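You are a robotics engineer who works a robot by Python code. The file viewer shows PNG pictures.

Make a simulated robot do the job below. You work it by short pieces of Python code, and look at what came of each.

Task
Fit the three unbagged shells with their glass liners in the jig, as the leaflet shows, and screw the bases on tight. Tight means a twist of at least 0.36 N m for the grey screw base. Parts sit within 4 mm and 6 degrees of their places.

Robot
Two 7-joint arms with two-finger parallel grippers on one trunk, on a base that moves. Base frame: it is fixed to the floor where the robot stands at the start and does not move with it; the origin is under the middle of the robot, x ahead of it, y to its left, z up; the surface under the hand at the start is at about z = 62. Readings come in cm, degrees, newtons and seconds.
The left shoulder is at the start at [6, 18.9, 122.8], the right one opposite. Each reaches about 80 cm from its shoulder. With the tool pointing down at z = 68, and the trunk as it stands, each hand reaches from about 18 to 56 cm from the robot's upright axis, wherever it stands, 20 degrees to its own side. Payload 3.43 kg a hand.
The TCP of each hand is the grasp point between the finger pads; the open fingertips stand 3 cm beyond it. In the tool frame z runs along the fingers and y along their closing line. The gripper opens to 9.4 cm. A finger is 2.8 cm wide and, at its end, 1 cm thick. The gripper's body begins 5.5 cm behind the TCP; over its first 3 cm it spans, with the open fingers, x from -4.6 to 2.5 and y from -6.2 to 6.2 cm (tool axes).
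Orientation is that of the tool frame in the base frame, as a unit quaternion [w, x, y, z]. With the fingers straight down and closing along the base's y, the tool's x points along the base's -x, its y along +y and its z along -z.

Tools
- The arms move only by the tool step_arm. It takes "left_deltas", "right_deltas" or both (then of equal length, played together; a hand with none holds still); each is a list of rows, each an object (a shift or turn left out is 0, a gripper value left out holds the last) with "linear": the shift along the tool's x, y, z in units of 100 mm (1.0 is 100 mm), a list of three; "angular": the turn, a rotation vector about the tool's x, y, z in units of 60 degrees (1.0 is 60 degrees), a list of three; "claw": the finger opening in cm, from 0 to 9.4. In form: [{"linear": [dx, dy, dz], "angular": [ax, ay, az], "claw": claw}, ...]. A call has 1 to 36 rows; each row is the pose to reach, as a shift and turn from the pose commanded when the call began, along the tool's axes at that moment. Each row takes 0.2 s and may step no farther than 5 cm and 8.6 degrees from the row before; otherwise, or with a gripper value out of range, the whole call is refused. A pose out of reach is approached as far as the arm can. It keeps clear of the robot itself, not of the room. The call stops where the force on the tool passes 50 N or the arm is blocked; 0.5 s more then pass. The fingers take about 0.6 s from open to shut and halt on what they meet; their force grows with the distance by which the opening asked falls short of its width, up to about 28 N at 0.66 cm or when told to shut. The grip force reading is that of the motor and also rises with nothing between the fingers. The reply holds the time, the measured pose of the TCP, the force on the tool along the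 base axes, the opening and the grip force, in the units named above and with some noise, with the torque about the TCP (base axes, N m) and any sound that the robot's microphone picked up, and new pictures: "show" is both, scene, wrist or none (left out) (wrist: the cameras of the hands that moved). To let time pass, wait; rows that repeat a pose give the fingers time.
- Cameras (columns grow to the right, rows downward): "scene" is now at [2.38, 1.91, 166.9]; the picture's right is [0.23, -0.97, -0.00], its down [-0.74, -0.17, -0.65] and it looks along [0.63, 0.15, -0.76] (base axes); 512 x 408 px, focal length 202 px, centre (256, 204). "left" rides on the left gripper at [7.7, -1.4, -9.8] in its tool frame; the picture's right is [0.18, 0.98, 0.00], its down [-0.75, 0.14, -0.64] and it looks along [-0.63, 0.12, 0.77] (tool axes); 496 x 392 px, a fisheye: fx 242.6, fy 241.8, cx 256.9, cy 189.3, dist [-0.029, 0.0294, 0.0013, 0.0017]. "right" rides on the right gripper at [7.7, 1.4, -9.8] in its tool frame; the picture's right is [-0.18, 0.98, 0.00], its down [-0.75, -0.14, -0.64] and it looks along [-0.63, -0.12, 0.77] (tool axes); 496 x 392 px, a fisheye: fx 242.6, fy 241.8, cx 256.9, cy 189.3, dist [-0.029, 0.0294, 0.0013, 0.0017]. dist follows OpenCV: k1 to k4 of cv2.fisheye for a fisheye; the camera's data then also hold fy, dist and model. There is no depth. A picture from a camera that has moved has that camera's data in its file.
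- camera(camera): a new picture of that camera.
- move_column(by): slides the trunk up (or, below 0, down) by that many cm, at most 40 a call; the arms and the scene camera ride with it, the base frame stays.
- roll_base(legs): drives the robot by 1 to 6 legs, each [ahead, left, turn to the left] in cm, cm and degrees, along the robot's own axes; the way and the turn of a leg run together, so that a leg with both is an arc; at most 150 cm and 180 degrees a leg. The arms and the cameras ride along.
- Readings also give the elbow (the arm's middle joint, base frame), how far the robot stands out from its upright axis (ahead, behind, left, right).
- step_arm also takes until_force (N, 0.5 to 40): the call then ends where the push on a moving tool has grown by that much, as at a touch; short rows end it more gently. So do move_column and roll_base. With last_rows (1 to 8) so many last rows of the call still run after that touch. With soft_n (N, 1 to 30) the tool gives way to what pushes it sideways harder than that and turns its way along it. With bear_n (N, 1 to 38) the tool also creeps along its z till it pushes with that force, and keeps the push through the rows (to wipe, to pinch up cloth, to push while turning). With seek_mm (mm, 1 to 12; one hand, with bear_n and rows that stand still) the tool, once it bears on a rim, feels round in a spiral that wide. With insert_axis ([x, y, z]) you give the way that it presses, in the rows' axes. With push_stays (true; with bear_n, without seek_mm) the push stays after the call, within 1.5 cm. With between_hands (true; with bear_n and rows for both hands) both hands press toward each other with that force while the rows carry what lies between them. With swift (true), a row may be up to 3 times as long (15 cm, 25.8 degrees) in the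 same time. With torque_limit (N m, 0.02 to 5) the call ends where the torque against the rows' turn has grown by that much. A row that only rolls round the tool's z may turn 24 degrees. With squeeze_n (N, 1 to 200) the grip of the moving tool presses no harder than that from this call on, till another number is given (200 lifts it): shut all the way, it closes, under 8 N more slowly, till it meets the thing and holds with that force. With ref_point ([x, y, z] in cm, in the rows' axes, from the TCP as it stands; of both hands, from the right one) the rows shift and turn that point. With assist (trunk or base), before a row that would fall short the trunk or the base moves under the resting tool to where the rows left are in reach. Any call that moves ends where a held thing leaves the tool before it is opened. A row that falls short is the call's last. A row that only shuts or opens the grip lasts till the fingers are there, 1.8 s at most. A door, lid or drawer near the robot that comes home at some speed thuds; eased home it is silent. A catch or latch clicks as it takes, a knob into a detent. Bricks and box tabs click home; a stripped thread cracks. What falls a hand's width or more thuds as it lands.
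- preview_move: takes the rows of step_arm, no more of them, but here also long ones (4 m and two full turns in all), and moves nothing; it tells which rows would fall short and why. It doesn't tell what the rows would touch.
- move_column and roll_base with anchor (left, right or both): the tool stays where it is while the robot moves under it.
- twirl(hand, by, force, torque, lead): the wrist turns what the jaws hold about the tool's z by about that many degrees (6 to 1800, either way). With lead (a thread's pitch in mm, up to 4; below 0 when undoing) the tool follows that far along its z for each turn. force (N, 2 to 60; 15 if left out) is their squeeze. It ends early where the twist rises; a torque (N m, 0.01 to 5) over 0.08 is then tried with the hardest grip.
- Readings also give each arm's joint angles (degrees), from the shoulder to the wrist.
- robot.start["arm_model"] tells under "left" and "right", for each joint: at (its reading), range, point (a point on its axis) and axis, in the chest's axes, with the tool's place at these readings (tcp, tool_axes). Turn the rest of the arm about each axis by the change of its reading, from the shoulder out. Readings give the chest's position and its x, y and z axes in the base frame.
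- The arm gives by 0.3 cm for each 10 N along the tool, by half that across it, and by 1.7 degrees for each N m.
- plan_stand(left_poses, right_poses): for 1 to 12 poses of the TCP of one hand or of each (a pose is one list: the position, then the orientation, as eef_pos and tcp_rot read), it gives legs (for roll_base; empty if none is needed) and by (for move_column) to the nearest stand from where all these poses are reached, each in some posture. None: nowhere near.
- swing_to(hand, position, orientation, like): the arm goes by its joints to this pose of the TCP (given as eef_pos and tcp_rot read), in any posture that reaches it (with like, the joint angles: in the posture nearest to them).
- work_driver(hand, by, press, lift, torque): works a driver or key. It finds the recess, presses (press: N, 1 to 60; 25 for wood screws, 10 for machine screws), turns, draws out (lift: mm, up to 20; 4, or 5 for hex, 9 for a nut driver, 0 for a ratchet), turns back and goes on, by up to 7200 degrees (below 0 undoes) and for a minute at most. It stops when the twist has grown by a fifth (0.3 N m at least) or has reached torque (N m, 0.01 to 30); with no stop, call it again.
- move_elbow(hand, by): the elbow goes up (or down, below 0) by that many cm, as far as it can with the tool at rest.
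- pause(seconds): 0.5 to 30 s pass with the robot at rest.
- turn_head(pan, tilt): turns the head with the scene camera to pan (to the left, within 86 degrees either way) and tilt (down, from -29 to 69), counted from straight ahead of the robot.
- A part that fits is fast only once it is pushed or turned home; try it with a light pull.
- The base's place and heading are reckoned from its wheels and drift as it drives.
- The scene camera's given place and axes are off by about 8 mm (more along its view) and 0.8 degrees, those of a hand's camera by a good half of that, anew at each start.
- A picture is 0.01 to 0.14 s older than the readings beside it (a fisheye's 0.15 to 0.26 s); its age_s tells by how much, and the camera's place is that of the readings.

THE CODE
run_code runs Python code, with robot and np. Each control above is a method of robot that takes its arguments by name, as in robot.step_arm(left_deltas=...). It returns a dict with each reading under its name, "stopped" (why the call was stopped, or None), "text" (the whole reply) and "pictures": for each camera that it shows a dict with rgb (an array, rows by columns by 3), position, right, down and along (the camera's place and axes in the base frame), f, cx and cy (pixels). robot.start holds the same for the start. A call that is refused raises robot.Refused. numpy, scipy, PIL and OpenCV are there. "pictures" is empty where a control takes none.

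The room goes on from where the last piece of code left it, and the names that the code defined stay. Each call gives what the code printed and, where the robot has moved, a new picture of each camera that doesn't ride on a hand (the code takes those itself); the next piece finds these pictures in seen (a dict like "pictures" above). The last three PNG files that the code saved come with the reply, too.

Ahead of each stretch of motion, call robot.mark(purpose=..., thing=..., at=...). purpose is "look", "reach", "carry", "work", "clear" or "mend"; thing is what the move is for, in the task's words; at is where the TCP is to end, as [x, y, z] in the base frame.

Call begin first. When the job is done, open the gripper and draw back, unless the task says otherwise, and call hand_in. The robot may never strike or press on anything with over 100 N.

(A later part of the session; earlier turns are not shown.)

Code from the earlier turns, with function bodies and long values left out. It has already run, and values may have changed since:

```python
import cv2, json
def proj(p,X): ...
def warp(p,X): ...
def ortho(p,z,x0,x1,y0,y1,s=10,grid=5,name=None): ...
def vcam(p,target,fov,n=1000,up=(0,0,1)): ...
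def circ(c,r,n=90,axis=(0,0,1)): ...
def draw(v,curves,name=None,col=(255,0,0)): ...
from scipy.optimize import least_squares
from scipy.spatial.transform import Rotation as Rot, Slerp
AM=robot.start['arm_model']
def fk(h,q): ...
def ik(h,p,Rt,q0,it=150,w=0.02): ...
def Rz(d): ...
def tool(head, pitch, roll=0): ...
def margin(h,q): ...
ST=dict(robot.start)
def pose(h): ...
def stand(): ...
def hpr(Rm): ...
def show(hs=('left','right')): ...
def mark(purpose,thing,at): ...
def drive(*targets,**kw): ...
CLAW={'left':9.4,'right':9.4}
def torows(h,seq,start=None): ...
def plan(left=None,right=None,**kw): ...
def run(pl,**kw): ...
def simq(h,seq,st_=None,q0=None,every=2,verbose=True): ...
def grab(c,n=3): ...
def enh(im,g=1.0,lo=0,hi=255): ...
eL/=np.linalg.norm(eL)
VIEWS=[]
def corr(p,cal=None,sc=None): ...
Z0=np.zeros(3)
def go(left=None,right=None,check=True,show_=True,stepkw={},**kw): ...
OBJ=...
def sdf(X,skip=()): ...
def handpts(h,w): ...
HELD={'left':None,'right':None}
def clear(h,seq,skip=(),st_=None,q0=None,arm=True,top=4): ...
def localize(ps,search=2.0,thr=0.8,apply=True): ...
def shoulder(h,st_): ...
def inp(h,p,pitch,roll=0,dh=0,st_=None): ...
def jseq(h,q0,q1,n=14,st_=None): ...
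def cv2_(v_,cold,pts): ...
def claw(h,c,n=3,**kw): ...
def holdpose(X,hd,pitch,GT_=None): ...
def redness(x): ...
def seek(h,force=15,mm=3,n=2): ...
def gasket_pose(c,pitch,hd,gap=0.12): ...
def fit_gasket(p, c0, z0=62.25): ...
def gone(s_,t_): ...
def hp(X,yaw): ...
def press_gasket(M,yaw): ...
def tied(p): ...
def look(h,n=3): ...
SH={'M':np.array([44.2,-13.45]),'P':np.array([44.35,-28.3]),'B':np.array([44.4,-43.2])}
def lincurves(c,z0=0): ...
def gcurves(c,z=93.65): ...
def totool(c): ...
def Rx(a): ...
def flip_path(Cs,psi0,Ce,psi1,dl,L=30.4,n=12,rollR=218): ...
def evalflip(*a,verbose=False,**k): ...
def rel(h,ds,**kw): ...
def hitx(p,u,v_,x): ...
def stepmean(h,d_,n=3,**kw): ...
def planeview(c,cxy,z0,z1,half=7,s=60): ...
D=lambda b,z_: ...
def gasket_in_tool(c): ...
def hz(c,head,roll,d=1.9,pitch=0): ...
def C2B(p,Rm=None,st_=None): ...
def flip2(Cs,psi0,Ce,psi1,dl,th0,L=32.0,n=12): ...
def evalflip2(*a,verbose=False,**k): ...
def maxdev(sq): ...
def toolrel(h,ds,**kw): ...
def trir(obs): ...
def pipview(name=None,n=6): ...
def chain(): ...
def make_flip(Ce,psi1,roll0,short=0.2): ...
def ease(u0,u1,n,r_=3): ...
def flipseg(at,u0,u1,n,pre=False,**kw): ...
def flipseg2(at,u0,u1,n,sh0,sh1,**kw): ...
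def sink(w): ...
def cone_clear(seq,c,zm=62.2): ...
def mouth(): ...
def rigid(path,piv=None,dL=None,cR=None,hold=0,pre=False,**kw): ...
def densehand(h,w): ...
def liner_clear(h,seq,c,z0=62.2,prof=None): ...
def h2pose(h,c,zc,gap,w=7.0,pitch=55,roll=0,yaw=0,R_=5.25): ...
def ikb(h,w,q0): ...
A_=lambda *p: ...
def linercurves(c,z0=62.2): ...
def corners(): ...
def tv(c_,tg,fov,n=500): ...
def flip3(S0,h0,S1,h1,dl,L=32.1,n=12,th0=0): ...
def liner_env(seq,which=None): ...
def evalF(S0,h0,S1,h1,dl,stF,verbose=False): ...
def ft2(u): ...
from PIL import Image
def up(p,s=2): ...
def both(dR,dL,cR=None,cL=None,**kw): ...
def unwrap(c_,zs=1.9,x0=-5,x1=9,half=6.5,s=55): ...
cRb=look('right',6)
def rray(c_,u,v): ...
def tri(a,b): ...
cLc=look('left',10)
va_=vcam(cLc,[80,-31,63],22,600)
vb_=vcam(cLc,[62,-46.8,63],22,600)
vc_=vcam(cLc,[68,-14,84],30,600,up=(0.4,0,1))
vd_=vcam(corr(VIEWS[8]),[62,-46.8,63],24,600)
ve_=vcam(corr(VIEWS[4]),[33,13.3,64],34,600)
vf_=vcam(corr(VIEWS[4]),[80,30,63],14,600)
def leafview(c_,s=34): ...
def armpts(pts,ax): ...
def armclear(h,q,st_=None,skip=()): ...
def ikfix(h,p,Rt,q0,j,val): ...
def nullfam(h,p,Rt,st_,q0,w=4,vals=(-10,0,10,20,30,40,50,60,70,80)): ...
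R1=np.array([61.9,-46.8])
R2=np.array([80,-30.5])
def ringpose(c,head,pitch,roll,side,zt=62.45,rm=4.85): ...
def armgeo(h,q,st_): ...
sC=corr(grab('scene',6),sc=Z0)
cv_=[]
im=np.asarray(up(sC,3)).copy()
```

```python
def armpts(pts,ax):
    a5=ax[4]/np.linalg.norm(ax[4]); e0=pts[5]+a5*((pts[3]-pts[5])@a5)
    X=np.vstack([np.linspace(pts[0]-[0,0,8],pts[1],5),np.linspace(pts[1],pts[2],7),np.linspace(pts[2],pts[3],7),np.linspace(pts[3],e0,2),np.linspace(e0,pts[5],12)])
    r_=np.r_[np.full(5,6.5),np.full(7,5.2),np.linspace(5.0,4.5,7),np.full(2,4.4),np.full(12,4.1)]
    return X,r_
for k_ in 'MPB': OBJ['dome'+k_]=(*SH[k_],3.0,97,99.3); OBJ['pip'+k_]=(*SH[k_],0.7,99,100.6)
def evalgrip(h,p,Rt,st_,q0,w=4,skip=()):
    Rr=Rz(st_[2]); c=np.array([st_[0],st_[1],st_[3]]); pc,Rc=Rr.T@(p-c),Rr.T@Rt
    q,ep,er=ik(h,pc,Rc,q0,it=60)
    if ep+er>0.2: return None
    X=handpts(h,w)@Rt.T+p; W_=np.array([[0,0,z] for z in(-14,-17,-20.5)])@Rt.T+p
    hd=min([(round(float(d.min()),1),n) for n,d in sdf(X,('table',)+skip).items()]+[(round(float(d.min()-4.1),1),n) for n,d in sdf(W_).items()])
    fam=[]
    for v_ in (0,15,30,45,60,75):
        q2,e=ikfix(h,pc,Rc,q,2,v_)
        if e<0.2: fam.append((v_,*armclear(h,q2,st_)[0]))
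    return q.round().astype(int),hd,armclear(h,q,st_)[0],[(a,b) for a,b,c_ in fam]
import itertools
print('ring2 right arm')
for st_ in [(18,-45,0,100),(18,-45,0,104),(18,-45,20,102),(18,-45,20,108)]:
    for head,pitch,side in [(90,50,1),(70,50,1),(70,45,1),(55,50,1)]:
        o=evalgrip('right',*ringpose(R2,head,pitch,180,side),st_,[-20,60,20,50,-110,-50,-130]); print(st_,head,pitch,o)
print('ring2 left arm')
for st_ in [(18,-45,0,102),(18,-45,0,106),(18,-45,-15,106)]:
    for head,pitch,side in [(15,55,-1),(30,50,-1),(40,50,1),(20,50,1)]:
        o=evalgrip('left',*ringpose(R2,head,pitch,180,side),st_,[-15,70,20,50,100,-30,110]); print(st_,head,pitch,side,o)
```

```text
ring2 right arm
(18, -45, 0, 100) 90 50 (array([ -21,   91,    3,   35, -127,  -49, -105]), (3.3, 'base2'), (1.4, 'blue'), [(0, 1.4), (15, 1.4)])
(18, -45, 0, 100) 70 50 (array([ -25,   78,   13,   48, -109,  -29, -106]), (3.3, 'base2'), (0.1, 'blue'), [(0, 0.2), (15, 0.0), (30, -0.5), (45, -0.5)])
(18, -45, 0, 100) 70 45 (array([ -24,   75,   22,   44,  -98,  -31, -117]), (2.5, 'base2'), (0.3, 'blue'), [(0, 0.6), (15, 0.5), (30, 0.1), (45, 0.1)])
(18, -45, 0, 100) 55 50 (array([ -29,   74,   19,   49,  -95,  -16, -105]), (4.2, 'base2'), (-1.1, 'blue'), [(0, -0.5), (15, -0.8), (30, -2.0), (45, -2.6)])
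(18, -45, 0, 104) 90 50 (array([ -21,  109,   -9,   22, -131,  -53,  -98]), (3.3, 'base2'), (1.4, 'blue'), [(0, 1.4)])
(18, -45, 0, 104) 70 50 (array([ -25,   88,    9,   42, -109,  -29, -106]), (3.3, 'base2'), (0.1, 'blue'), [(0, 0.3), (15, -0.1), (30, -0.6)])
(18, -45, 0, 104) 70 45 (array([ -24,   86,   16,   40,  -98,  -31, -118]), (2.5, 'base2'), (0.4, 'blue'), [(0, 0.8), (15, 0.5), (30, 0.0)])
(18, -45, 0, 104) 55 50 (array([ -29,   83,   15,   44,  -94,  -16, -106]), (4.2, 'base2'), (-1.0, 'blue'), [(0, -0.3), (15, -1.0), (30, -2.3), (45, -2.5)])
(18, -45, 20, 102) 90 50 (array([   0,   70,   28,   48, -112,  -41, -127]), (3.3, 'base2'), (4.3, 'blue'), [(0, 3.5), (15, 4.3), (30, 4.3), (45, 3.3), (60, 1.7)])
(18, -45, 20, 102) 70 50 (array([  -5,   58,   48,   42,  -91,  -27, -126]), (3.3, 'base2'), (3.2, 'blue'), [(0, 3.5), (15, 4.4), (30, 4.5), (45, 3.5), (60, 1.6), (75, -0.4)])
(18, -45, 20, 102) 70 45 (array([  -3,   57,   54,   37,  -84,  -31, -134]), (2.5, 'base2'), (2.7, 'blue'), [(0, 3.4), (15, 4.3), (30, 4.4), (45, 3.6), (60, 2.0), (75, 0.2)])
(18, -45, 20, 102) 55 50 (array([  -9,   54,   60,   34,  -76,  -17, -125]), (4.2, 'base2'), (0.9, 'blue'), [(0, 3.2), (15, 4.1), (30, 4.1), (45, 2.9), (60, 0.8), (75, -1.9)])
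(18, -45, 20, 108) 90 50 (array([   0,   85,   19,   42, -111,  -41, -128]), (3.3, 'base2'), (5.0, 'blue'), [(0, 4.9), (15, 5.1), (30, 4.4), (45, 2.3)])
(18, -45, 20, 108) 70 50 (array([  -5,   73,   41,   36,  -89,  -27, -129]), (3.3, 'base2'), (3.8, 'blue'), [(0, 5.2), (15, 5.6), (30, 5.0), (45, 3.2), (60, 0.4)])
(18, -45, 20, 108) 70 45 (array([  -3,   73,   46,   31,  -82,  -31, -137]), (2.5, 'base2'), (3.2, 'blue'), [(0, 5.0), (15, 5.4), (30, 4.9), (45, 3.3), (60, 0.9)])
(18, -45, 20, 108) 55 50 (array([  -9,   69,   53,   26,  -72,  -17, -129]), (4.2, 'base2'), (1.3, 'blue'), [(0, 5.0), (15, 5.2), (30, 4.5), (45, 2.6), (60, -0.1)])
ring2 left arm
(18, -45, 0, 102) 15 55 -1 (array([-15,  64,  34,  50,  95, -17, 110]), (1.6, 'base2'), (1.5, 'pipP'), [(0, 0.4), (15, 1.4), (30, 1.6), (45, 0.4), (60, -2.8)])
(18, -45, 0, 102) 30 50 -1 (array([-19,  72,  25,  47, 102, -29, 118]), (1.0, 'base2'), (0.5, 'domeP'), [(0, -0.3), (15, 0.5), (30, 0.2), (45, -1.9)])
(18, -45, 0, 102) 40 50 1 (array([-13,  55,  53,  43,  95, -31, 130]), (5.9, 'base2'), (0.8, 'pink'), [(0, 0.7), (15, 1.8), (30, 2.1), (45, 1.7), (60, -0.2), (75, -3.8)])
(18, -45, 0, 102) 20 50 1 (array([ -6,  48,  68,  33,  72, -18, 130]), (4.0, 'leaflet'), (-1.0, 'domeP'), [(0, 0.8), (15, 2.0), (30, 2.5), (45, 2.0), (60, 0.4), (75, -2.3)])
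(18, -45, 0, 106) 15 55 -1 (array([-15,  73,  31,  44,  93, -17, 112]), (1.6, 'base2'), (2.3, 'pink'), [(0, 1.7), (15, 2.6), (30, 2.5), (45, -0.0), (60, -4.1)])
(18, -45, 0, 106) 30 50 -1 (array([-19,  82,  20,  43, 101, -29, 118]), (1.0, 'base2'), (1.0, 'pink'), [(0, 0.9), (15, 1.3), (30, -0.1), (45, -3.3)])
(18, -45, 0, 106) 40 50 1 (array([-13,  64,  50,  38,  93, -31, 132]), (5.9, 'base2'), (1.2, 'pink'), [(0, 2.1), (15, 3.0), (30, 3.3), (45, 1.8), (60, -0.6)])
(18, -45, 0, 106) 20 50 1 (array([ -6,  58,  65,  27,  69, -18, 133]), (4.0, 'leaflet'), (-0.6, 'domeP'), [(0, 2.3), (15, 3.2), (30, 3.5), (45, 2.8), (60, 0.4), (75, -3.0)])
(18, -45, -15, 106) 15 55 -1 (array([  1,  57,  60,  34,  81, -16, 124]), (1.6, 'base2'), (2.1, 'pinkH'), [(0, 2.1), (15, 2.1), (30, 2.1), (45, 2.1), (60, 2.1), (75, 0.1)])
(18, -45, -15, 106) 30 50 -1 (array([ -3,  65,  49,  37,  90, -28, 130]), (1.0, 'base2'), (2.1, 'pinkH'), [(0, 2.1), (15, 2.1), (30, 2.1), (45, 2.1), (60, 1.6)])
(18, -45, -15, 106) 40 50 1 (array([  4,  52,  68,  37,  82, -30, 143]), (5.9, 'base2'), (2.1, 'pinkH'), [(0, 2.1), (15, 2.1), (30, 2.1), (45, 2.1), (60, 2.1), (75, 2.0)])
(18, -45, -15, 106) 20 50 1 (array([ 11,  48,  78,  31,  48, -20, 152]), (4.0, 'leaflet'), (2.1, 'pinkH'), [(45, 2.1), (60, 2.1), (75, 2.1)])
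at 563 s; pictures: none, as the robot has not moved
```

```python
for st_ in [(16,-43,25,108),(14,-43,25,106)]:
    print(st_)
    print(' r2',evalgrip('right',*ringpose(R2,90,50,180,1),st_,[0,80,20,45,-110,-40,-128]))
    for head,pitch,side in [(90,55,-1),(90,50,-1),(70,55,-1),(110,55,-1),(60,60,-1)]:
        print(' r1',head,pitch,side,evalgrip('right',*ringpose(R1,head,pitch,180,side),st_,[0,60,40,50,-110,-40,-128]))
    for k_,side,pitch in(('B',-1,55),('P',1,50)):
        for head in (30,60,90,110,130):
            o=evalgrip('right',*ringpose(SH[k_],head,pitch,180,side,98.7),st_,[0,10,60,110,-130,-80,-110],skip=('dome'+k_,'pip'+k_,'blue' if k_=='B' else 'pink'))
            print('  ',k_,head,None if o is None else o[:3])
```

```text
(16, -43, 25, 108)
 r2 (array([   9,   84,   21,   43, -113,  -42, -130]), (3.3, 'base2'), (4.4, 'blue'), [(0, 4.2), (15, 4.6), (30, 3.8), (45, 1.5)])
 r1 90 55 -1 (array([  27,   55,   63,   44, -117,  -40, -150]), (1.0, 'rack3'), (5.7, 'rack3'), [(0, 5.7), (15, 5.7), (30, 5.7), (45, 5.7), (60, 5.7), (75, 5.7)])
 r1 90 50 -1 (array([  30,   57,   62,   41, -115,  -45, -152]), (-0.1, 'rack3'), (4.5, 'rack3'), [(0, 4.5), (15, 4.5), (30, 4.5), (45, 4.5), (60, 4.5), (75, 4.5)])
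 r1 70 55 -1 (array([  29,   46,   76,   44,  -95,  -34, -154]), (-0.6, 'rack3'), (5.7, 'rack3'), [(60, 5.7), (75, 5.7)])
 r1 110 55 -1 (array([  24,   63,   49,   45, -132,  -47, -149]), (1.1, 'rack3'), (6.6, 'rack3'), [(0, 6.6), (15, 6.6), (30, 6.6), (45, 6.6), (60, 6.6), (75, 6.1)])
 r1 60 60 -1 (array([  26,   40,   82,   45,  -86,  -26, -152]), (-0.2, 'rack3'), (6.7, 'rack3'), [(60, 6.7), (75, 6.7)])
   B 30 None
   B 60 None
   B 90 (array([  19,  -11,   16,  140, -126,  -45, -127]), (7.1, 'pink'), (7.5, 'blueH'))
   B 110 (array([  14,   -4,   17,  132, -134,  -52, -133]), (6.3, 'pink'), (7.5, 'blueH'))
   B 130 (array([   8,    1,   17,  124, -142,  -60, -139]), (4.0, 'pink'), (7.5, 'blueH'))
   P 30 (array([-64,   1,  17, 128, -74,  35, -58]), (2.6, 'mint'), (7.5, 'blueH'))
   P 60 (array([ -54,  -18,   30,  134, -109,   13,  -56]), (5.3, 'mint'), (7.5, 'blueH'))
   P 90 (array([ -31,  -16,   24,  140,  -83,  -21, -124]), (5.3, 'blue'), (7.5, 'blueH'))
   P 110 (array([ -18,   -9,   20,  137, -108,  -38, -128]), (4.9, 'domeB'), (7.5, 'blueH'))
   P 130 (array([ -12,   -2,   20,  128, -125,  -52, -135]), (3.8, 'pipB'), (7.5, 'blueH'))
(14, -43, 25, 106)
 r2 (array([  10,   85,   15,   43, -117,  -44, -125]), (3.3, 'base2'), (2.5, 'blue'), [(0, 2.3), (15, 2.5), (30, 1.6), (45, -0.5)])
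 r1 90 55 -1 (array([  27,   54,   58,   46, -120,  -41, -146]), (1.0, 'rack3'), (5.7, 'rack3'), [(0, 5.7), (15, 5.7), (30, 5.7), (45, 5.7), (60, 5.7), (75, 5.7)])
 r1 90 50 -1 (array([  30,   56,   59,   43, -118,  -46, -149]), (-0.1, 'rack3'), (4.5, 'rack3'), [(0, 4.5), (15, 4.5), (30, 4.5), (45, 4.5), (60, 4.5), (75, 4.5)])
 r1 70 55 -1 (array([  29,   44,   73,   46, -100,  -34, -149]), (-0.6, 'rack3'), (5.7, 'rack3'), [(30, 5.7), (45, 5.7), (60, 5.7), (75, 5.7)])
 r1 110 55 -1 (array([  24,   63,   44,   46, -134,  -49, -146]), (1.1, 'rack3'), (6.6, 'rack3'), [(0, 6.6), (15, 6.6), (30, 6.6), (45, 6.6), (60, 6.6), (75, 4.7)])
 r1 60 60 -1 (array([  26,   38,   77,   48,  -92,  -26, -146]), (-0.2, 'rack3'), (6.7, 'rack3'), [(45, 6.7), (60, 6.7), (75, 6.7)])
   B 30 None
   B 60 None
   B 90 (array([  20,   -9,   12,  137, -130,  -48, -122]), (7.1, 'pink'), (8.7, 'blueH'))
   B 110 (array([  15,   -2,   13,  128, -137,  -57, -129]), (6.3, 'pink'), (8.7, 'blueH'))
   B 130 (array([   9,    3,   14,  120, -145,  -64, -136]), (4.0, 'pink'), (8.7, 'blueH'))
   P 30 (array([-60,   1,  12, 129, -71,  34, -66]), (2.6, 'mint'), (8.7, 'blueH'))
   P 60 (array([-48, -16,  22, 135, -97,   9, -73]), (5.3, 'mint'), (8.7, 'blueH'))
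   P 90 (array([ -26,  -13,   16,  141,  -98,  -24, -113]), (5.3, 'blue'), (8.7, 'blueH'))
   P 110 (array([ -15,   -8,   15,  135, -115,  -42, -122]), (4.9, 'domeB'), (8.7, 'blueH'))
   P 130 (array([ -10,   -1,   16,  125, -130,  -56, -131]), (3.8, 'pipB'), (8.7, 'blueH'))
at 563 s; pictures: none, as the robot has not moved
```

```python
for st_ in [(8,-43,0,108),(8,-43,10,110),(10,-43,5,110)]:
    print(st_)
    for head,pitch,side in [(90,65,-1),(90,75,-1),(120,65,-1),(60,70,-1)]:
        print(' r1',head,pitch,side,evalgrip('right',*ringpose(R1,head,pitch,180,side),st_,[0,60,40,50,-110,-40,-128]))
    for head in (60,90,120):
        o=evalgrip('right',*ringpose(SH['B'],head,65,180,-1,98.7),st_,[0,10,60,110,-130,-80,-110],skip=('domeB','pipB','blue'))
        print('   B',head,None if o is None else o[:3])
R3=np.array([80,30.])
va_=vcam(corr(VIEWS[0]),[75,28,63],20,600); vb_=vcam(corr(VIEWS[7]),[75,28,63],25,600); vc_=vcam(corr(VIEWS[1]),[75,28,63],30,600)
Image.fromarray(np.hstack([draw(x,[circ([*R3,63.3],5.5,30)]) for x in(va_,vb_,vc_)])).save('a.png')
```

```text
(8, -43, 0, 108)
 r1 90 65 -1 (array([  -7,   99,    1,   33, -147,  -50, -105]), (2.2, 'base2'), (4.6, 'blue'), [(0, 4.6), (15, 4.6)])
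 r1 90 75 -1 (array([ -10,   97,    0,   33, -160,  -48,  -93]), (2.2, 'base2'), (2.9, 'blue'), [(0, 2.9), (15, 2.8)])
 r1 120 65 -1 None
 r1 60 70 -1 (array([  -8,   84,    8,   56, -141,  -26,  -87]), (1.1, 'rack3'), (6.0, 'blue'), [(0, 6.1), (15, 5.8), (30, 5.2), (45, 4.5)])
   B 60 (array([ -16,    9,    9,  119, -144,  -30,  -74]), (8.1, 'pink'), (10.1, 'wallR'))
   B 90 (array([ -16,   15,   13,  105, -146,  -46,  -98]), (6.7, 'pink'), (10.1, 'wallR'))
   B 120 (array([ -19,   19,   18,   89, -152,  -62, -116]), (4.8, 'pink'), (10.1, 'wallR'))
(8, -43, 10, 110)
 r1 90 65 -1 (array([   4,   91,    9,   43, -141,  -41, -115]), (2.2, 'base2'), (5.9, 'blue'), [(0, 6.2), (15, 5.6), (30, 4.6)])
 r1 90 75 -1 (array([   0,   90,    7,   46, -155,  -38, -100]), (2.2, 'base2'), (5.0, 'blue'), [(0, 5.3), (15, 4.6), (30, 3.3)])
 r1 120 65 -1 None
 r1 60 70 -1 (array([   3,   81,   13,   61, -128,  -20, -102]), (1.1, 'rack3'), (7.1, 'blue'), [(0, 7.4), (15, 7.0), (30, 6.5), (45, 5.6), (60, 4.4)])
   B 60 (array([  -5,    5,   11,  127, -136,  -25,  -84]), (8.1, 'pink'), (11.4, 'wallR'))
   B 90 (array([  -5,   11,   14,  114, -142,  -41, -104]), (6.7, 'pink'), (11.4, 'wallR'))
   B 120 (array([  -9,   15,   18,  100, -150,  -56, -120]), (4.8, 'pink'), (11.4, 'wallR'))
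(10, -43, 5, 110)
 r1 90 65 -1 (array([  -2,   89,   10,   45, -139,  -40, -116]), (2.2, 'base2'), (6.4, 'blue'), [(0, 6.8), (15, 6.2), (30, 5.2)])
 r1 90 75 -1 (array([  -6,   89,    8,   47, -155,  -36, -100]), (2.2, 'base2'), (5.5, 'blue'), [(0, 5.8), (15, 5.1), (30, 3.9)])
 r1 120 65 -1 None
 r1 60 70 -1 (array([  -3,   80,   14,   62, -126,  -20, -103]), (1.1, 'rack3'), (7.3, 'blue'), [(0, 7.6), (15, 7.3), (30, 6.7), (45, 6.0), (60, 4.8)])
   B 60 (array([ -12,    5,   11,  128, -135,  -24,  -82]), (8.1, 'pink'), (10.7, 'wallR'))
   B 90 (array([ -11,   11,   14,  114, -141,  -40, -103]), (6.7, 'pink'), (10.7, 'wallR'))
   B 120 (array([ -15,   15,   18,  100, -149,  -55, -120]), (4.8, 'pink'), (10.7, 'wallR'))
at 563 s; pictures: a.png
```

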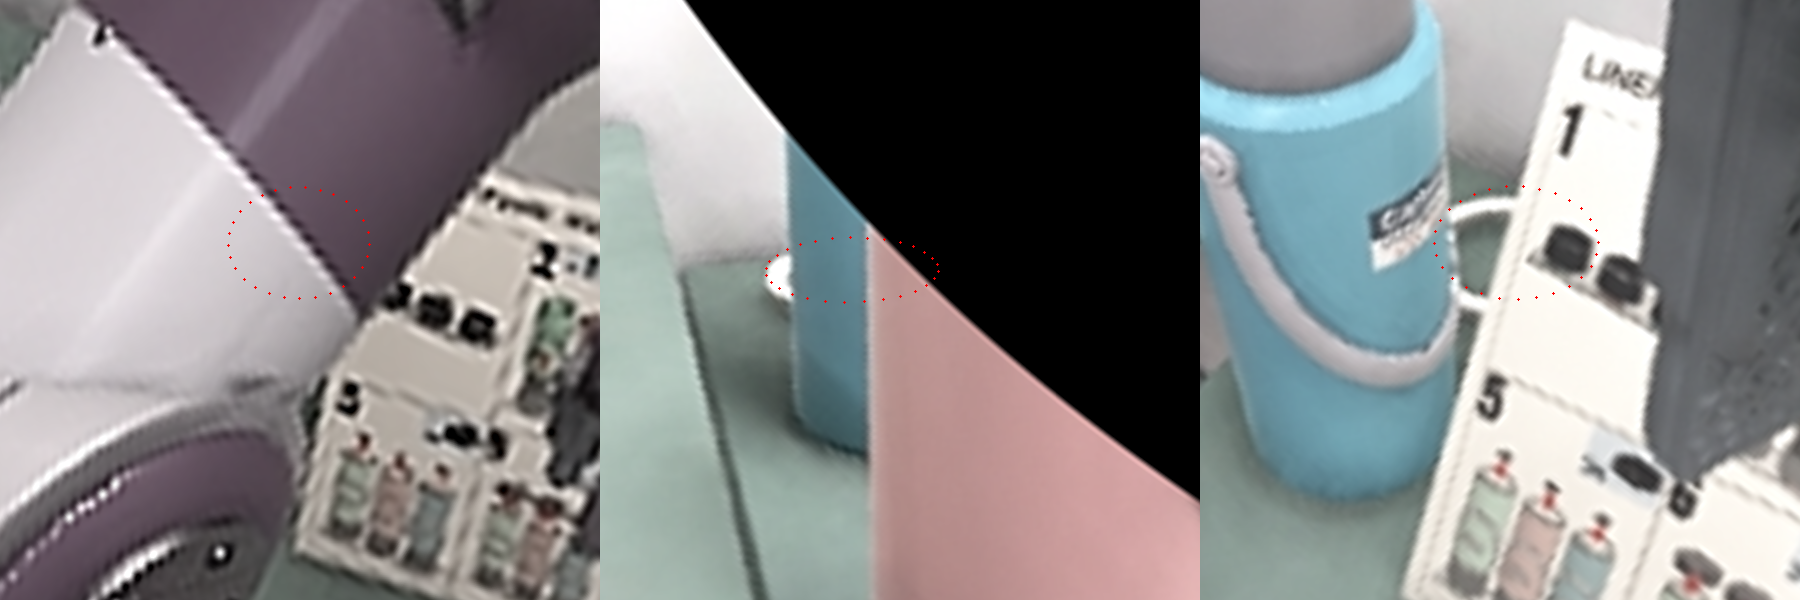

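```python
def rel2(p,Rm,st_from,st_to):
    """a pose that is (p,Rm) at stand st_from, carried rigidly to stand st_to"""
    M_=Rz(st_to[2]-st_from[2]); return M_@(np.array(p,float)-[st_from[0],st_from[1],st_from[3]])+[st_to[0],st_to[1],st_to[3]],M_@Rm
def driveclear(st0,st1,qs=None,n=10,skip=()):
    for h in('left','right'):
        q=np.array(qs[h] if qs else ST[h+'_joint angles'],float); pp,RR,_,_=fk(h,q); best=[]
        for u in np.linspace(0,1,n+1):
            st_=np.array(st0)*(1-u)+np.array(st1)*u; Rr=Rz(st_[2]); c=np.array([st_[0],st_[1],st_[3]])
            X=handpts(h,ST[h+'_width'])
            if HELD[h] is not None: X=np.vstack([X,HELD[h]])
            X=X@(Rr@RR).T+Rr@pp+c
            best+=[(round(float(d.min()),1),'hand',n_) for n_,d in sdf(X,skip).items()]+[(a,'arm',b) for a,b in armclear(h,q,st_,skip)]
        print(h,'drive',sorted(best)[:1],sorted([b for b in best if b[1]=='arm'])[:1])
A1=(11,-43,8,110.5); st_=stand()
tp,Rt=pose('right'); tl,Rl=pose('left')
pR,RR_=rel2((64.5,-50,107),tool(85,70,180),A1,st_); print(pR,hpr(RR_))
for sg in(1,-1):
    WR=[(tp+[0,-0.8,3.5],Rt,6),(A_(43.5,-23.5,108),tool(86,60,sg*50),5),(A_(42.3,-27,109),tool(81,66,sg*115),4),(pR,RR_,3.2)]
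    WL=[(tl+[0,0.8,3.5],Rl,6),(A_(41,-1,107),tool(-85,54,180),5),(A_(35,7,108),tool(-72,52,180),4),(A_(28,14,108),tool(-60,50,180),3.2)]
    CLAW['left']=CLAW['right']=7
    pl=plan(right=WR,left=WL,vl=[2,4,4,4],va=16,win=2); print(sg,len(pl['right']))
    for h in pl: clear(h,pl[h][1:],top=3)
    t_=robot.preview_move(**{h+'_deltas':torows(h,pl[h]) for h in pl})['text']; print(t_)
    if 'every row' in t_: plK=pl; qs={h:simq(h,pl[h],verbose=False)[-1][0] for h in pl}; driveclear(st_,A1,qs)
```

```text
[ 41.57663077 -30.219193   106.98      ] (np.float64(76.7), np.float64(70.0), np.float64(180.0))
1 16
left clearance [(1.8, 'hand', 'mint', 0), (2.7, 'hand', 'domeM', 0), (4.5, 'hand', 'pipM', 0)]
   ik err 0.0 min margin 21 min|J6| 65 end q [  41    7   17  108 -136  -65 -126]
right clearance [(1.6, 'hand', 'mint', 0), (2.5, 'hand', 'domeM', 0), (3.3, 'hand', 'pink', 0)]
   ik err 96.6 min margin 0 min|J6| 60 end q [   3   36  -10   93 -157  -60  172]
right hand would fall short: row 10, 11, 12, 13, 14, 15, 16 (row 10: joint 7 at its end (1 is at the shoulder); short by 1.0 cm and 18.0 degrees; another posture of the arm reaches the last pose; with assist the robot looks for a place from which the rows are in reach)
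-1 15
left clearance [(1.8, 'hand', 'mint', 0), (2.7, 'hand', 'domeM', 0), (4.4, 'hand', 'pipM', 0)]
   ik err 0.0 min margin 21 min|J6| 65 end q [  41    7   18  107 -136  -65 -126]
right clearance [(1.5, 'hand', 'mint', 0), (2.4, 'hand', 'domeM', 0), (3.3, 'hand', 'pink', 0)]
   ik err 0.0 min margin 7 min|J6| 62 end q [   3   24   15   78 -157  -62  -91]
every row is in reach
Traceback (most recent call last):
  File "code257", line 24, in <module>
    if 'every row' in t_: plK=pl; qs={h:simq(h,pl[h],verbose=False)[-1][0] for h in pl}; driveclear(st_,A1,qs)
                                                                                         ~~~~~~~~~~^^^^^^^^^^^
  File "code257", line 12, in driveclear
    best+=[(round(float(d.min()),1),'hand',n_) for n_,d in sdf(X,skip).items()]+[(a,'arm',b) for a,b in armclear(h,q,st_,skip)]
                                                                                                        ~~~~~~~~^^^^^^^^^^^^^^
  File "code252", line 10, in armclear
    st_=st_ or stand(); Rr=Rz(st_[2]); c=np.array([st_[0],st_[1],st_[3]]); _,_,pts,ax=fk(h,q); X,r_=armpts(pts@Rr.T+c,ax@Rr.T)
        ^^^^^^^^^^^^^^
ValueError: The truth value of an array with more than one element is ambiguous. Use a.any() or a.all()
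at 563 s; pictures: scene
```

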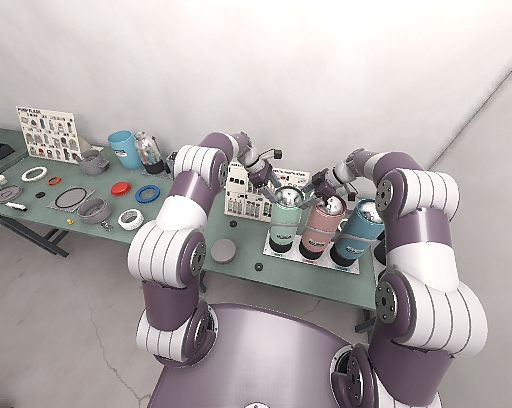

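```python
def armclear(h,q,st_=None,skip=()):
    st_=stand() if st_ is None else st_; Rr=Rz(st_[2]); c=np.array([st_[0],st_[1],st_[3]]); _,_,pts,ax=fk(h,q); X,r_=armpts(pts@Rr.T+c,ax@Rr.T)
    return sorted([(round(float((d-r_).min()),1),n) for n,d in sdf(X,skip).items()])[:2]
driveclear(st_,A1,qs)
mark('reach','white ring',ringpose(R1,85,70,180,-1)[0])
r=run(plK,swift=True); show(); driveclear(stand(),A1)
r=drive(A1[:3]); show()
ps=[grab('scene',6),grab('right',4),grab('left',4)]; print(localize(ps),stand())
c101=look('right',8); up(c101).save('a.png')
```

```text
left drive [(4.8, 'hand', 'pipM')] [(17.4, 'arm', 'pinkH')]
right drive [(3.8, 'hand', 'pipP')] [(11.1, 'arm', 'wallR')]
t 567.4 stopped: None stand [-10.4  -15.41  -0.33 110.8 ]
  left [ 28.21  13.96 108.  ] [-60.0, 50.1, 179.9] w 3.21 g 0.1 F [ 0.   0.5 -0.4] T [ 0.02 -0.01  0.02] q [  41   -7   44   91 -137  -68 -122]
  right [ 41.59 -30.16 106.84] [76.4, 69.9, 179.4] w 3.17 g 0.1 F [ 0.2 -0.4  0.6] T [-0.02 -0.02  0.03] q [   3   16   33   66 -158  -64  -90]
  > left joints allow a turn about the tool's z of: [50.0, -300.0] / right joints allow a turn about the tool's z of: [260.0, -80.0]
left drive [(4.5, 'hand', 'pipM')] [(17.4, 'arm', 'pinkH')]
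right drive [(3.7, 'hand', 'pipP')] [(11.1, 'arm', 'wallR')]
t 569.5 stopped: None stand [ 11.2  -42.84   7.64 110.89]
  left [ 45.04  -8.26 108.06] [-52.0, 50.3, -179.9] w 3.21 g 0.1 F [0.6 0.3 0.3] T [0.01 0.05 0.04] q [  41   -7   44   91 -137  -68 -123]
  right [ 64.61 -50.11 106.84] [85.0, 69.7, -180.0] w 3.17 g 0.0 F [ 1.2 -0.7  0.2] T [-0.01  0.01  0.  ] q [   3   15   33   66 -158  -64  -90]
shift [-0.83  0.25  0.58] n [ 3  0 25] med px 0.14 sd [0.01 0.08 0.07]
[-0.8289071   0.25214632  0.58116657] (np.float64(10.800309858676613), np.float64(-42.469753351227745), np.float64(8.217774006694565), np.float64(110.89))
at 570 s; pictures: scene, a.png
```

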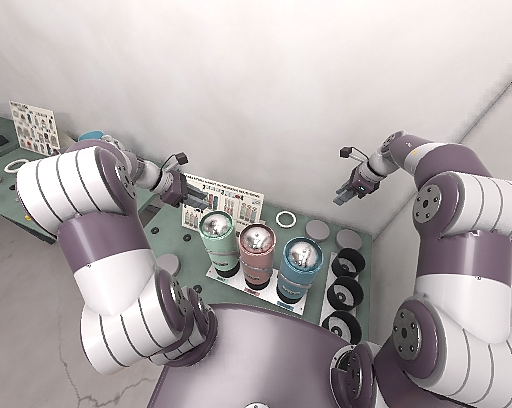

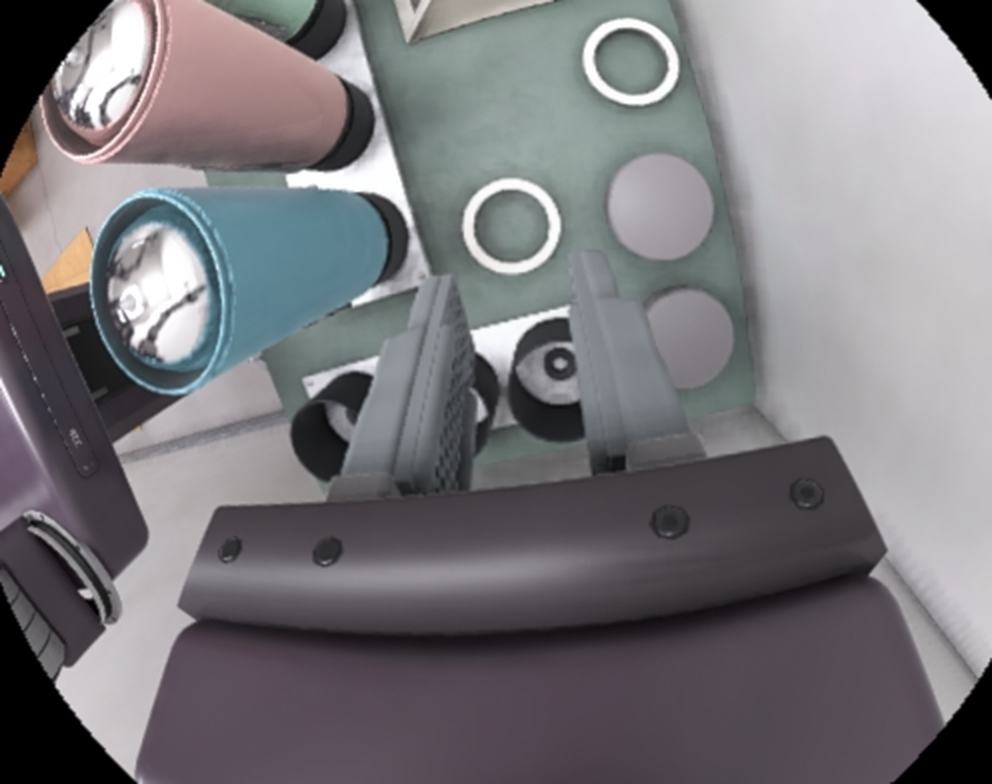

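```python
def edgefit(c_,cen,z,r0,pol,sr=0.7,ang=None,chan=None,fixr=False,thr=0.25,verbose=True):
    """circle in a level plane from the steepest radial step; pol=+1: brighter outside"""
    cen=np.array(cen[:2],float); th=np.radians(np.arange(0,360,4) if ang is None else np.array(ang,float))
    for it_ in range(3):
        rs=np.arange(r0-sr,r0+sr,0.02); X=np.zeros((len(th),len(rs),3)); X[...,0]=cen[0]+np.cos(th)[:,None]*rs; X[...,1]=cen[1]+np.sin(th)[:,None]*rs; X[...,2]=z
        uv=proj(c_,X.reshape(-1,3)).reshape(len(th),len(rs),2).astype(np.float32)
        g_=np.asarray(c_['rgb'],np.float32)@np.array(chan if chan is not None else [1/3.]*3,np.float32)
        I_=cv2.remap(g_,uv[...,0],uv[...,1],cv2.INTER_CUBIC); D=pol*np.gradient(cv2.GaussianBlur(I_,(0,0),sigmaX=2.5,sigmaY=0.01),axis=1)
        k=D[:,3:-3].argmax(1)+3; a=D[np.arange(len(th)),k]; ok=a>thr*np.percentile(a,80)
        P=cen+np.stack([np.cos(th),np.sin(th)],1)*rs[k][:,None]; P=P[ok]
        s=least_squares(lambda x:(np.hypot(*(P-x[:2]).T)-(r0 if fixr else x[2])),[*cen,r0],loss='cauchy',f_scale=0.05)
        cen=s.x[:2]; r0=r0 if fixr else s.x[2]; sr=max(0.3,sr*0.6)
    if verbose: print('c',cen.round(2),'r',round(r0,2),'inl',int((np.abs(s.fun)<0.08).sum()),'/',len(th))
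    return cen,r0
for nm,c0 in(('ring1',R1),('ring2',R2)):
    print(nm); edgefit(c101,c0,63.3,5.5,-1,1.0); edgefit(c101,c0,63.3,4.25,1,1.0)
for nm,c0 in(('base2',(78.5,-48)),('base3',(78.6,-63.7))):
    print(nm); edgefit(c101,c0,65.7,6.05,-1,1.0,chan=[1,-1,0.3])
im=ortho(c101,63.3,50,90,-78,-15,s=20,grid=5); Image.fromarray(im).save('a.png')
v=vcam(c101,[*SH['B'],97],36,900); draw(v,[circ([*SH['B'],97.7],5.6,60)],'b.png')
```

```text
ring1
c [ 61.57 -46.24] r 5.47 inl 86 / 90
c [ 61.59 -46.24] r 4.24 inl 80 / 90
ring2
c [ 79.7  -30.26] r 5.49 inl 86 / 90
c [ 79.7  -30.29] r 4.25 inl 86 / 90
base2
c [ 78.13 -47.69] r 5.94 inl 68 / 90
base3
c [ 78.13 -63.15] r 5.93 inl 41 / 90
at 570 s; pictures: a.png, b.png
```

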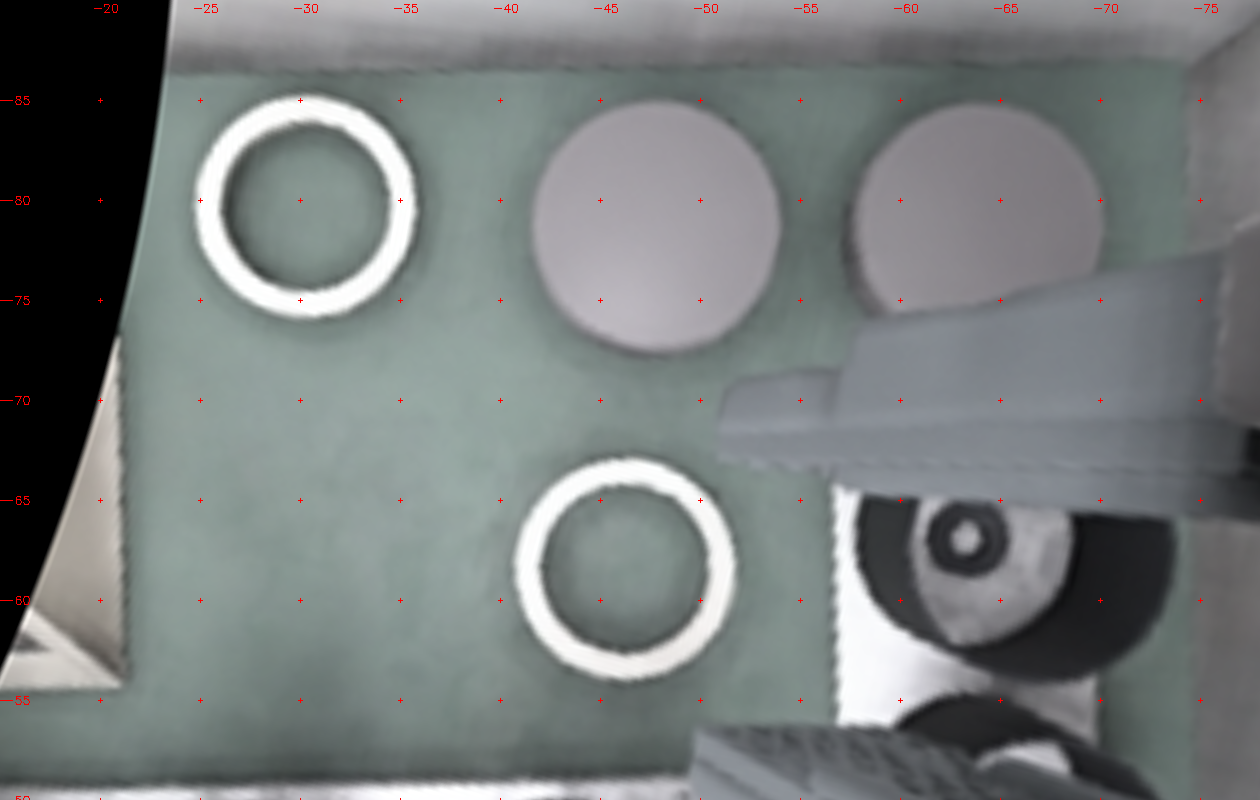

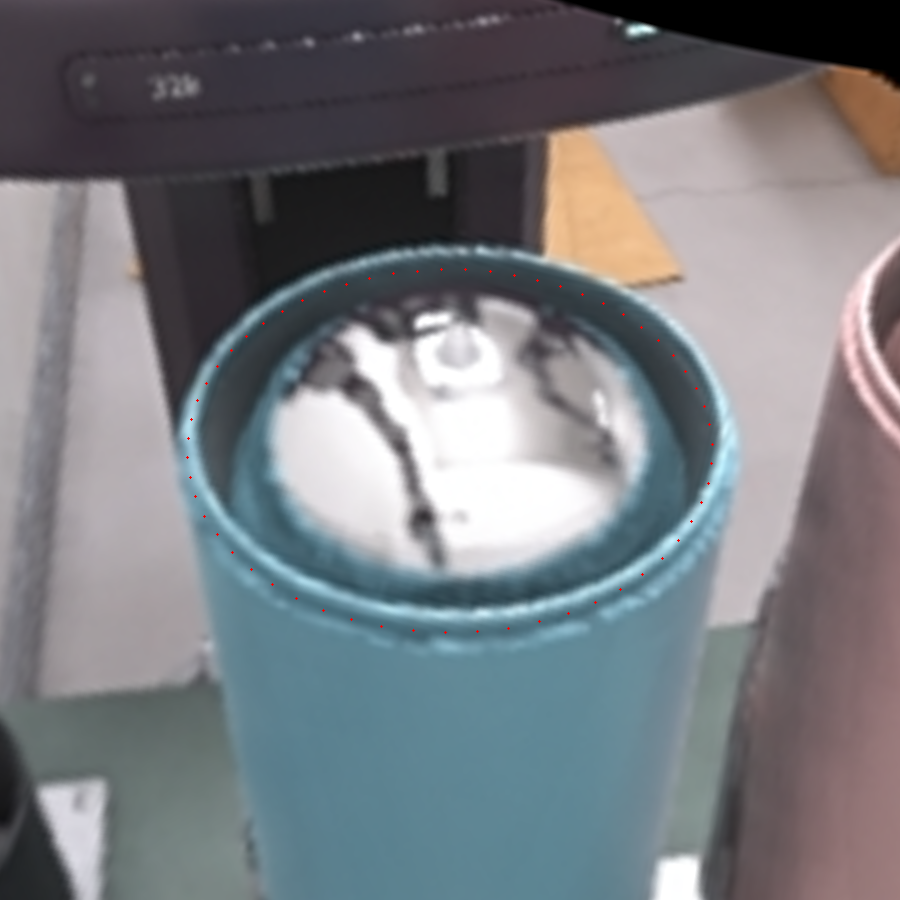

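```python
def clear2(h,seq,skip=(),top=3):
    res=simq(h,seq,verbose=False); best={}
    for i,(row,rs_) in enumerate(zip(seq,res)):
        p,Rm=row[:2]; w_=row[2] if len(row)>2 and row[2] is not None else ST[h+'_width']
        parts=[('hand',handpts(h,w_)@Rm.T+p,0),('wrist',np.array([[0,0,z] for z in(-14,-17,-20.5)])@Rm.T+p,4.1)]
        if HELD[h] is not None: parts.append(('held',HELD[h]@Rm.T+p,0))
        L=[(float(d.min()-rad),nm,n) for nm,X,rad in parts for n,d in sdf(X,skip).items()]+[(a,'arm',b) for a,b in armclear(h,rs_[0],None,skip)]
        for m,nm,n in L:
            if (nm,n) not in best or m<best[(nm,n)][0]: best[(nm,n)]=(round(m,1),i)
    S=sorted([(v_[0],k_[0],k_[1],v_[1]) for k_,v_ in best.items()])
    print(h,'clear',S[:top],'arm',[x for x in S if x[1]=='arm'][:1],'ikerr',round(max(r_[1]+r_[2] for r_ in res),1),'margin',round(min(margin(h,r_[0]) for r_ in res)),'q',res[-1][0].round().astype(int))
    return S[0][0]
def prev(pl): 
    t_=robot.preview_move(**{h+'_deltas':torows(h,pl[h]) for h in pl})['text']; print(len(list(pl.values())[0]),t_); return 'every row is in reach' in t_
R1=np.array([61.65,-46.35]); R2=np.array([79.75,-30.35])
OBJ['base2']=(78.3,-47.8,6.1,62.2,65.9); OBJ['base3']=(78.3,-63.3,6.1,62.2,65.9); OBJ['rack3']=(63.4,-63.5,5.75,62.2,72.7)
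g=ringpose(R1,85,70,180,-1,65.3)
pl=plan(right=[(g[0]+[0,-0.8,8],g[1],3.2),(*g,3.2)],vl=[4.5,3],win=3); ok=clear2('right',pl['right'])>1.5 and prev(pl)
if ok:
    r=run(pl); show(['right']); print(armclear('right',ST['right_joint angles']))
    c102=look('right',8); edgefit(c102,R1,63.3,5.48,-1,0.8); edgefit(c102,R1,63.3,4.25,1,0.8)
    v=vcam(c102,[*R1,63.3],60,900,up=(0,1,0)); draw(v,[circ([*R1,63.3],5.48,60),circ([*R1,63.3],4.25,60)],'a.png')
```

```text
right clear [(3.1, 'hand', 'table', 12), (3.2, 'hand', 'base2', 12), (4.6, 'hand', 'rack3', 12)] arm [(8.4, 'arm', 'blue', 12)] ikerr 0.0 margin 7 q [   0   75   22   53 -140  -31 -112]
13 every row is in reach
t 573.1 stopped: None stand [ 10.34 -42.     8.2  110.72]
  right [ 66.44 -46.52  68.83] [83.7, 70.3, 178.6] w 3.17 g 0.0 F [ 0.6 -0.   0.6] T [-0.    0.02  0.01] q [   0   70   37   40 -144  -34 -107]
  > right joints allow a turn about the tool's z of: [280.0, -70.0]
[(7.1, 'blue'), (9.2, 'domeB')]
c [ 61.15 -46.05] r 5.54 inl 75 / 90
c [ 61.14 -46.05] r 4.37 inl 70 / 90
at 573 s; pictures: scene, a.png
```

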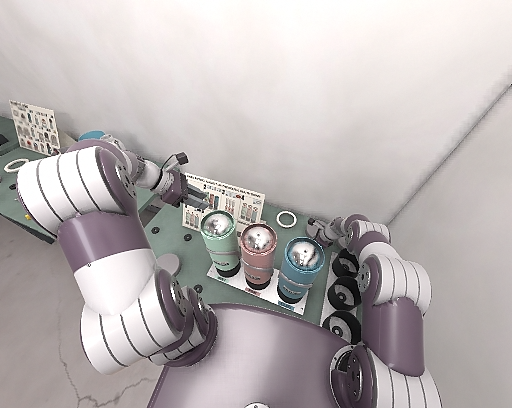

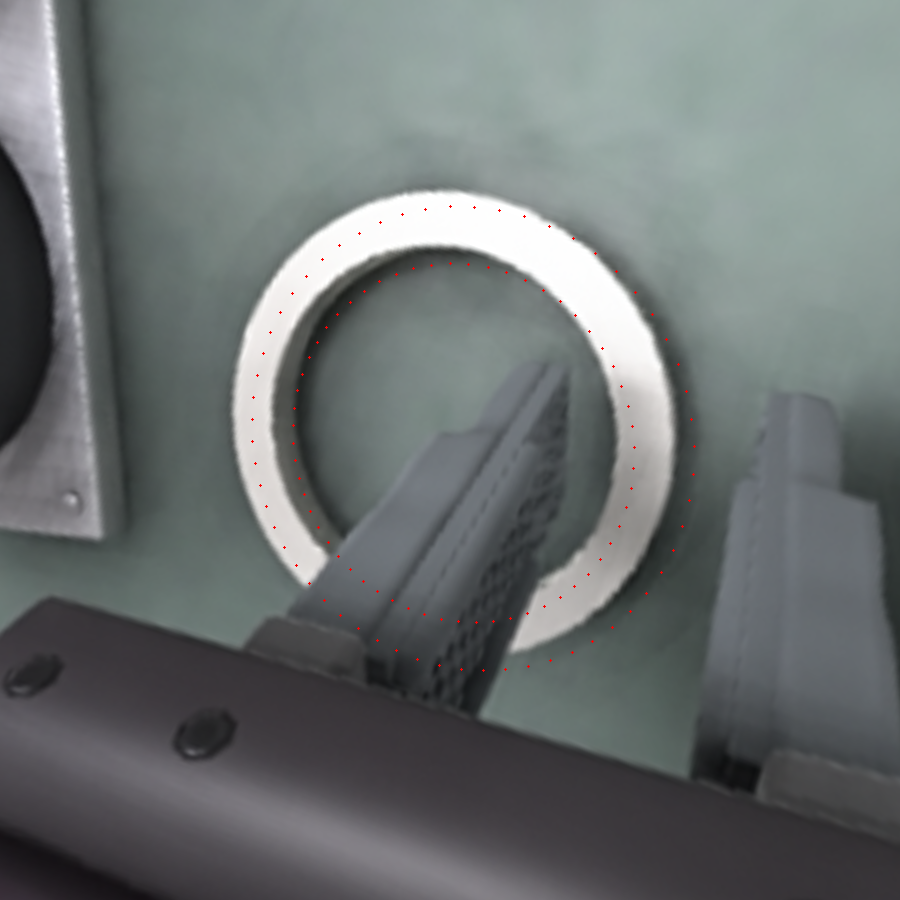

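```python
ps=[grab('scene',6),grab('right',4),grab('left',4)]; print(localize(ps),stand())
c102=look('right',8); cc,ro=edgefit(c102,R1,63.75,5.4,-1,0.8); ci,ri=edgefit(c102,R1,63.75,4.25,1,0.8)
R1=(cc+ci)/2; g=ringpose(R1,84,70,180,-1,63.0,rm=4.72); print(g[0])
r=go(right=[(g[0]+[0,0,1.6],g[1],2.8),(*g,2.6)],vl=[1.2,0.6],win=1,stepkw=dict(until_force=4))
r=claw('right',0.0,2)
c103=look('right',8); v=vcam(c103,[*R1,63.75],66,900,up=(0,1,0)); draw(v,[circ([*R1,63.75],5.4,60),circ([*R1,63.75],4.25,60)],'a.png')
edgefit(c103,R1,63.75,5.4,-1,0.6); edgefit(c103,R1,63.75,4.25,1,0.6)
```

```text
shift [ 0.36 -0.74  0.14] n [16  0 24] med px 0.13 sd [0.01 0.07 0.06]
[ 0.36237541 -0.73717241  0.13657865] (np.float64(10.803568063059963), np.float64(-42.71662240544083), np.float64(8.3386863293121), np.float64(110.72))
c [ 61.8  -46.56] r 5.39 inl 74 / 90
c [ 61.8  -46.56] r 4.25 inl 70 / 90
[ 66.49315209 -47.06373513  66.28080506]
t 574.8 stopped: None stand [ 10.8  -42.73   8.34 110.72]
  right [ 66.49 -47.14  66.14] [85.0, 69.6, -178.9] w 2.64 g 0.0 F [ 0.4  0.1 -0.8] T [ 0.04 -0.04  0.02] q [   1   75   35   36 -143  -34 -107]
  > right joints allow a turn about the tool's z of: [290.0, -70.0]
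t 575.5 stopped: None stand [ 10.79 -42.72   8.34 110.72]
  right [ 66.53 -47.18  66.16] [85.0, 69.6, -178.9] w 1.06 g 28.3 F [0.9 0.1 1.1] T [ 0.03 -0.04 -0.02] q [   1   75   35   36 -143  -34 -107]
  > right joints allow a turn about the tool's z of: [290.0, -70.0]
c [ 62.01 -46.04] r 5.36 inl 63 / 90
c [ 62.01 -46.03] r 4.24 inl 60 / 90
at 576 s; pictures: scene, a.png
```

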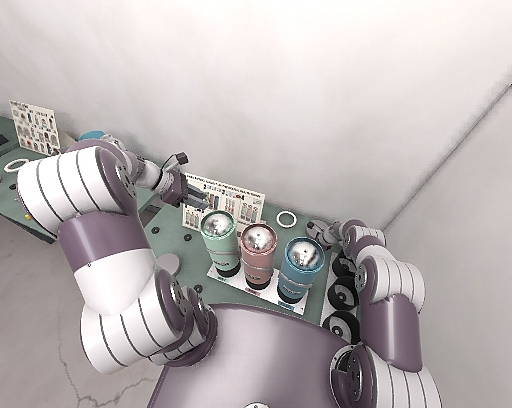

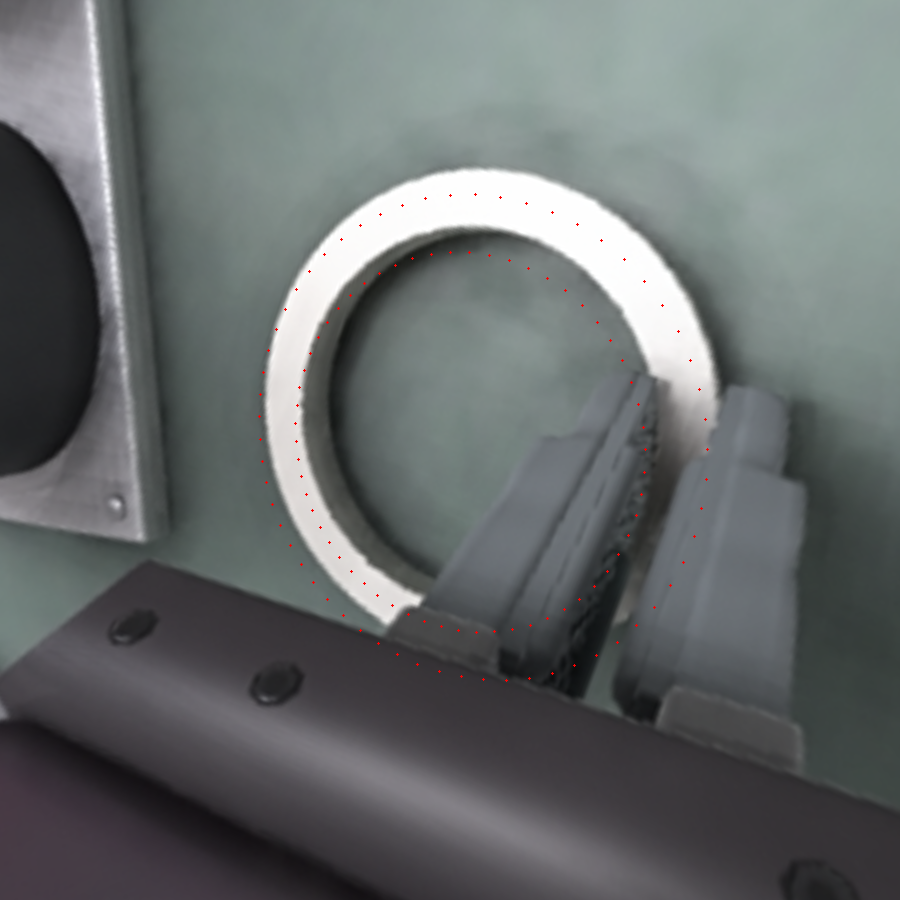

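```python
tp,Rt=c103['tcp']; RC=Rt.T@(np.array([62.01,-46.04,63.75])-tp); RN=Rt.T@np.array([0,0,1.]); print(RC,RN)
def ringpts(RC,RN,hh=1.1): return np.vstack([circ(RC-RN*k,r_,24,RN) for k in(0,hh) for r_ in(4.25,5.4)])
HELD['right']=ringpts(RC,RN)
def holdpose(c3,Rm,RC): return np.array(c3,float)-Rm@RC,Rm
Rp=Rz(0)@Rt
hv=holdpose([*SH['B'],102.0],Rp,RC)
W=[(tp+[0,0,4],Rt),(tp+[-1,-0.5,33],Rt),holdpose([57.5,-45.8,103.5],Rp,RC),holdpose([47.5,-43.7,103.5],Rp,RC),hv]
pl=plan(right=W,vl=[2.5,4.6,4.2,3.5,2],win=2); ok=clear2('right',pl['right'][1:],skip=('table',))>0.8 and prev(pl)
if ok:
    mark('carry','white ring',holdpose([*SH['B'],99.5],Rp,RC)[0])
    r=run(pl); show(['right'])
    c104=look('right',8); tp,Rt=pose('right'); rc=tp+Rt@RC; print(rc)
    v=vcam(c104,[*SH['B'],100],70,1000,up=(0,1,0)); draw(v,[circ(rc,5.38,60,Rt@RN),circ(rc,4.25,60,Rt@RN),circ([*SH['B'],97.7],5.6,120)],'a.png')
```

```text
[-0.23281185 -4.5984012   2.51666732] [ 0.34794857 -0.00660185 -0.93749038]
right clear [(1.6, 'held', 'pipB', 12), (1.8, 'hand', 'domeB', 15), (2.0, 'held', 'domeB', 14)] arm [(8.0, 'arm', 'blue', 0)] ikerr 0.0 margin 9 q [  -9    5   12  120 -150  -40  -89]
17 every row is in reach
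t 579.8 stopped: None stand [ 10.8  -42.67   8.34 111.46]
  right [ 48.88 -44.24 104.3 ] [84.8, 69.7, -179.1] w 1.06 g 27.8 F [ 0.3 -1.1 -0.9] T [ 0.02 -0.03 -0.01] q [ -10  -10   40  104 -152  -42  -86]
  > right joints allow a turn about the tool's z of: [260.0, -90.0]
[ 44.35910165 -43.10229556 101.88463581]
at 580 s; pictures: scene, a.png
```

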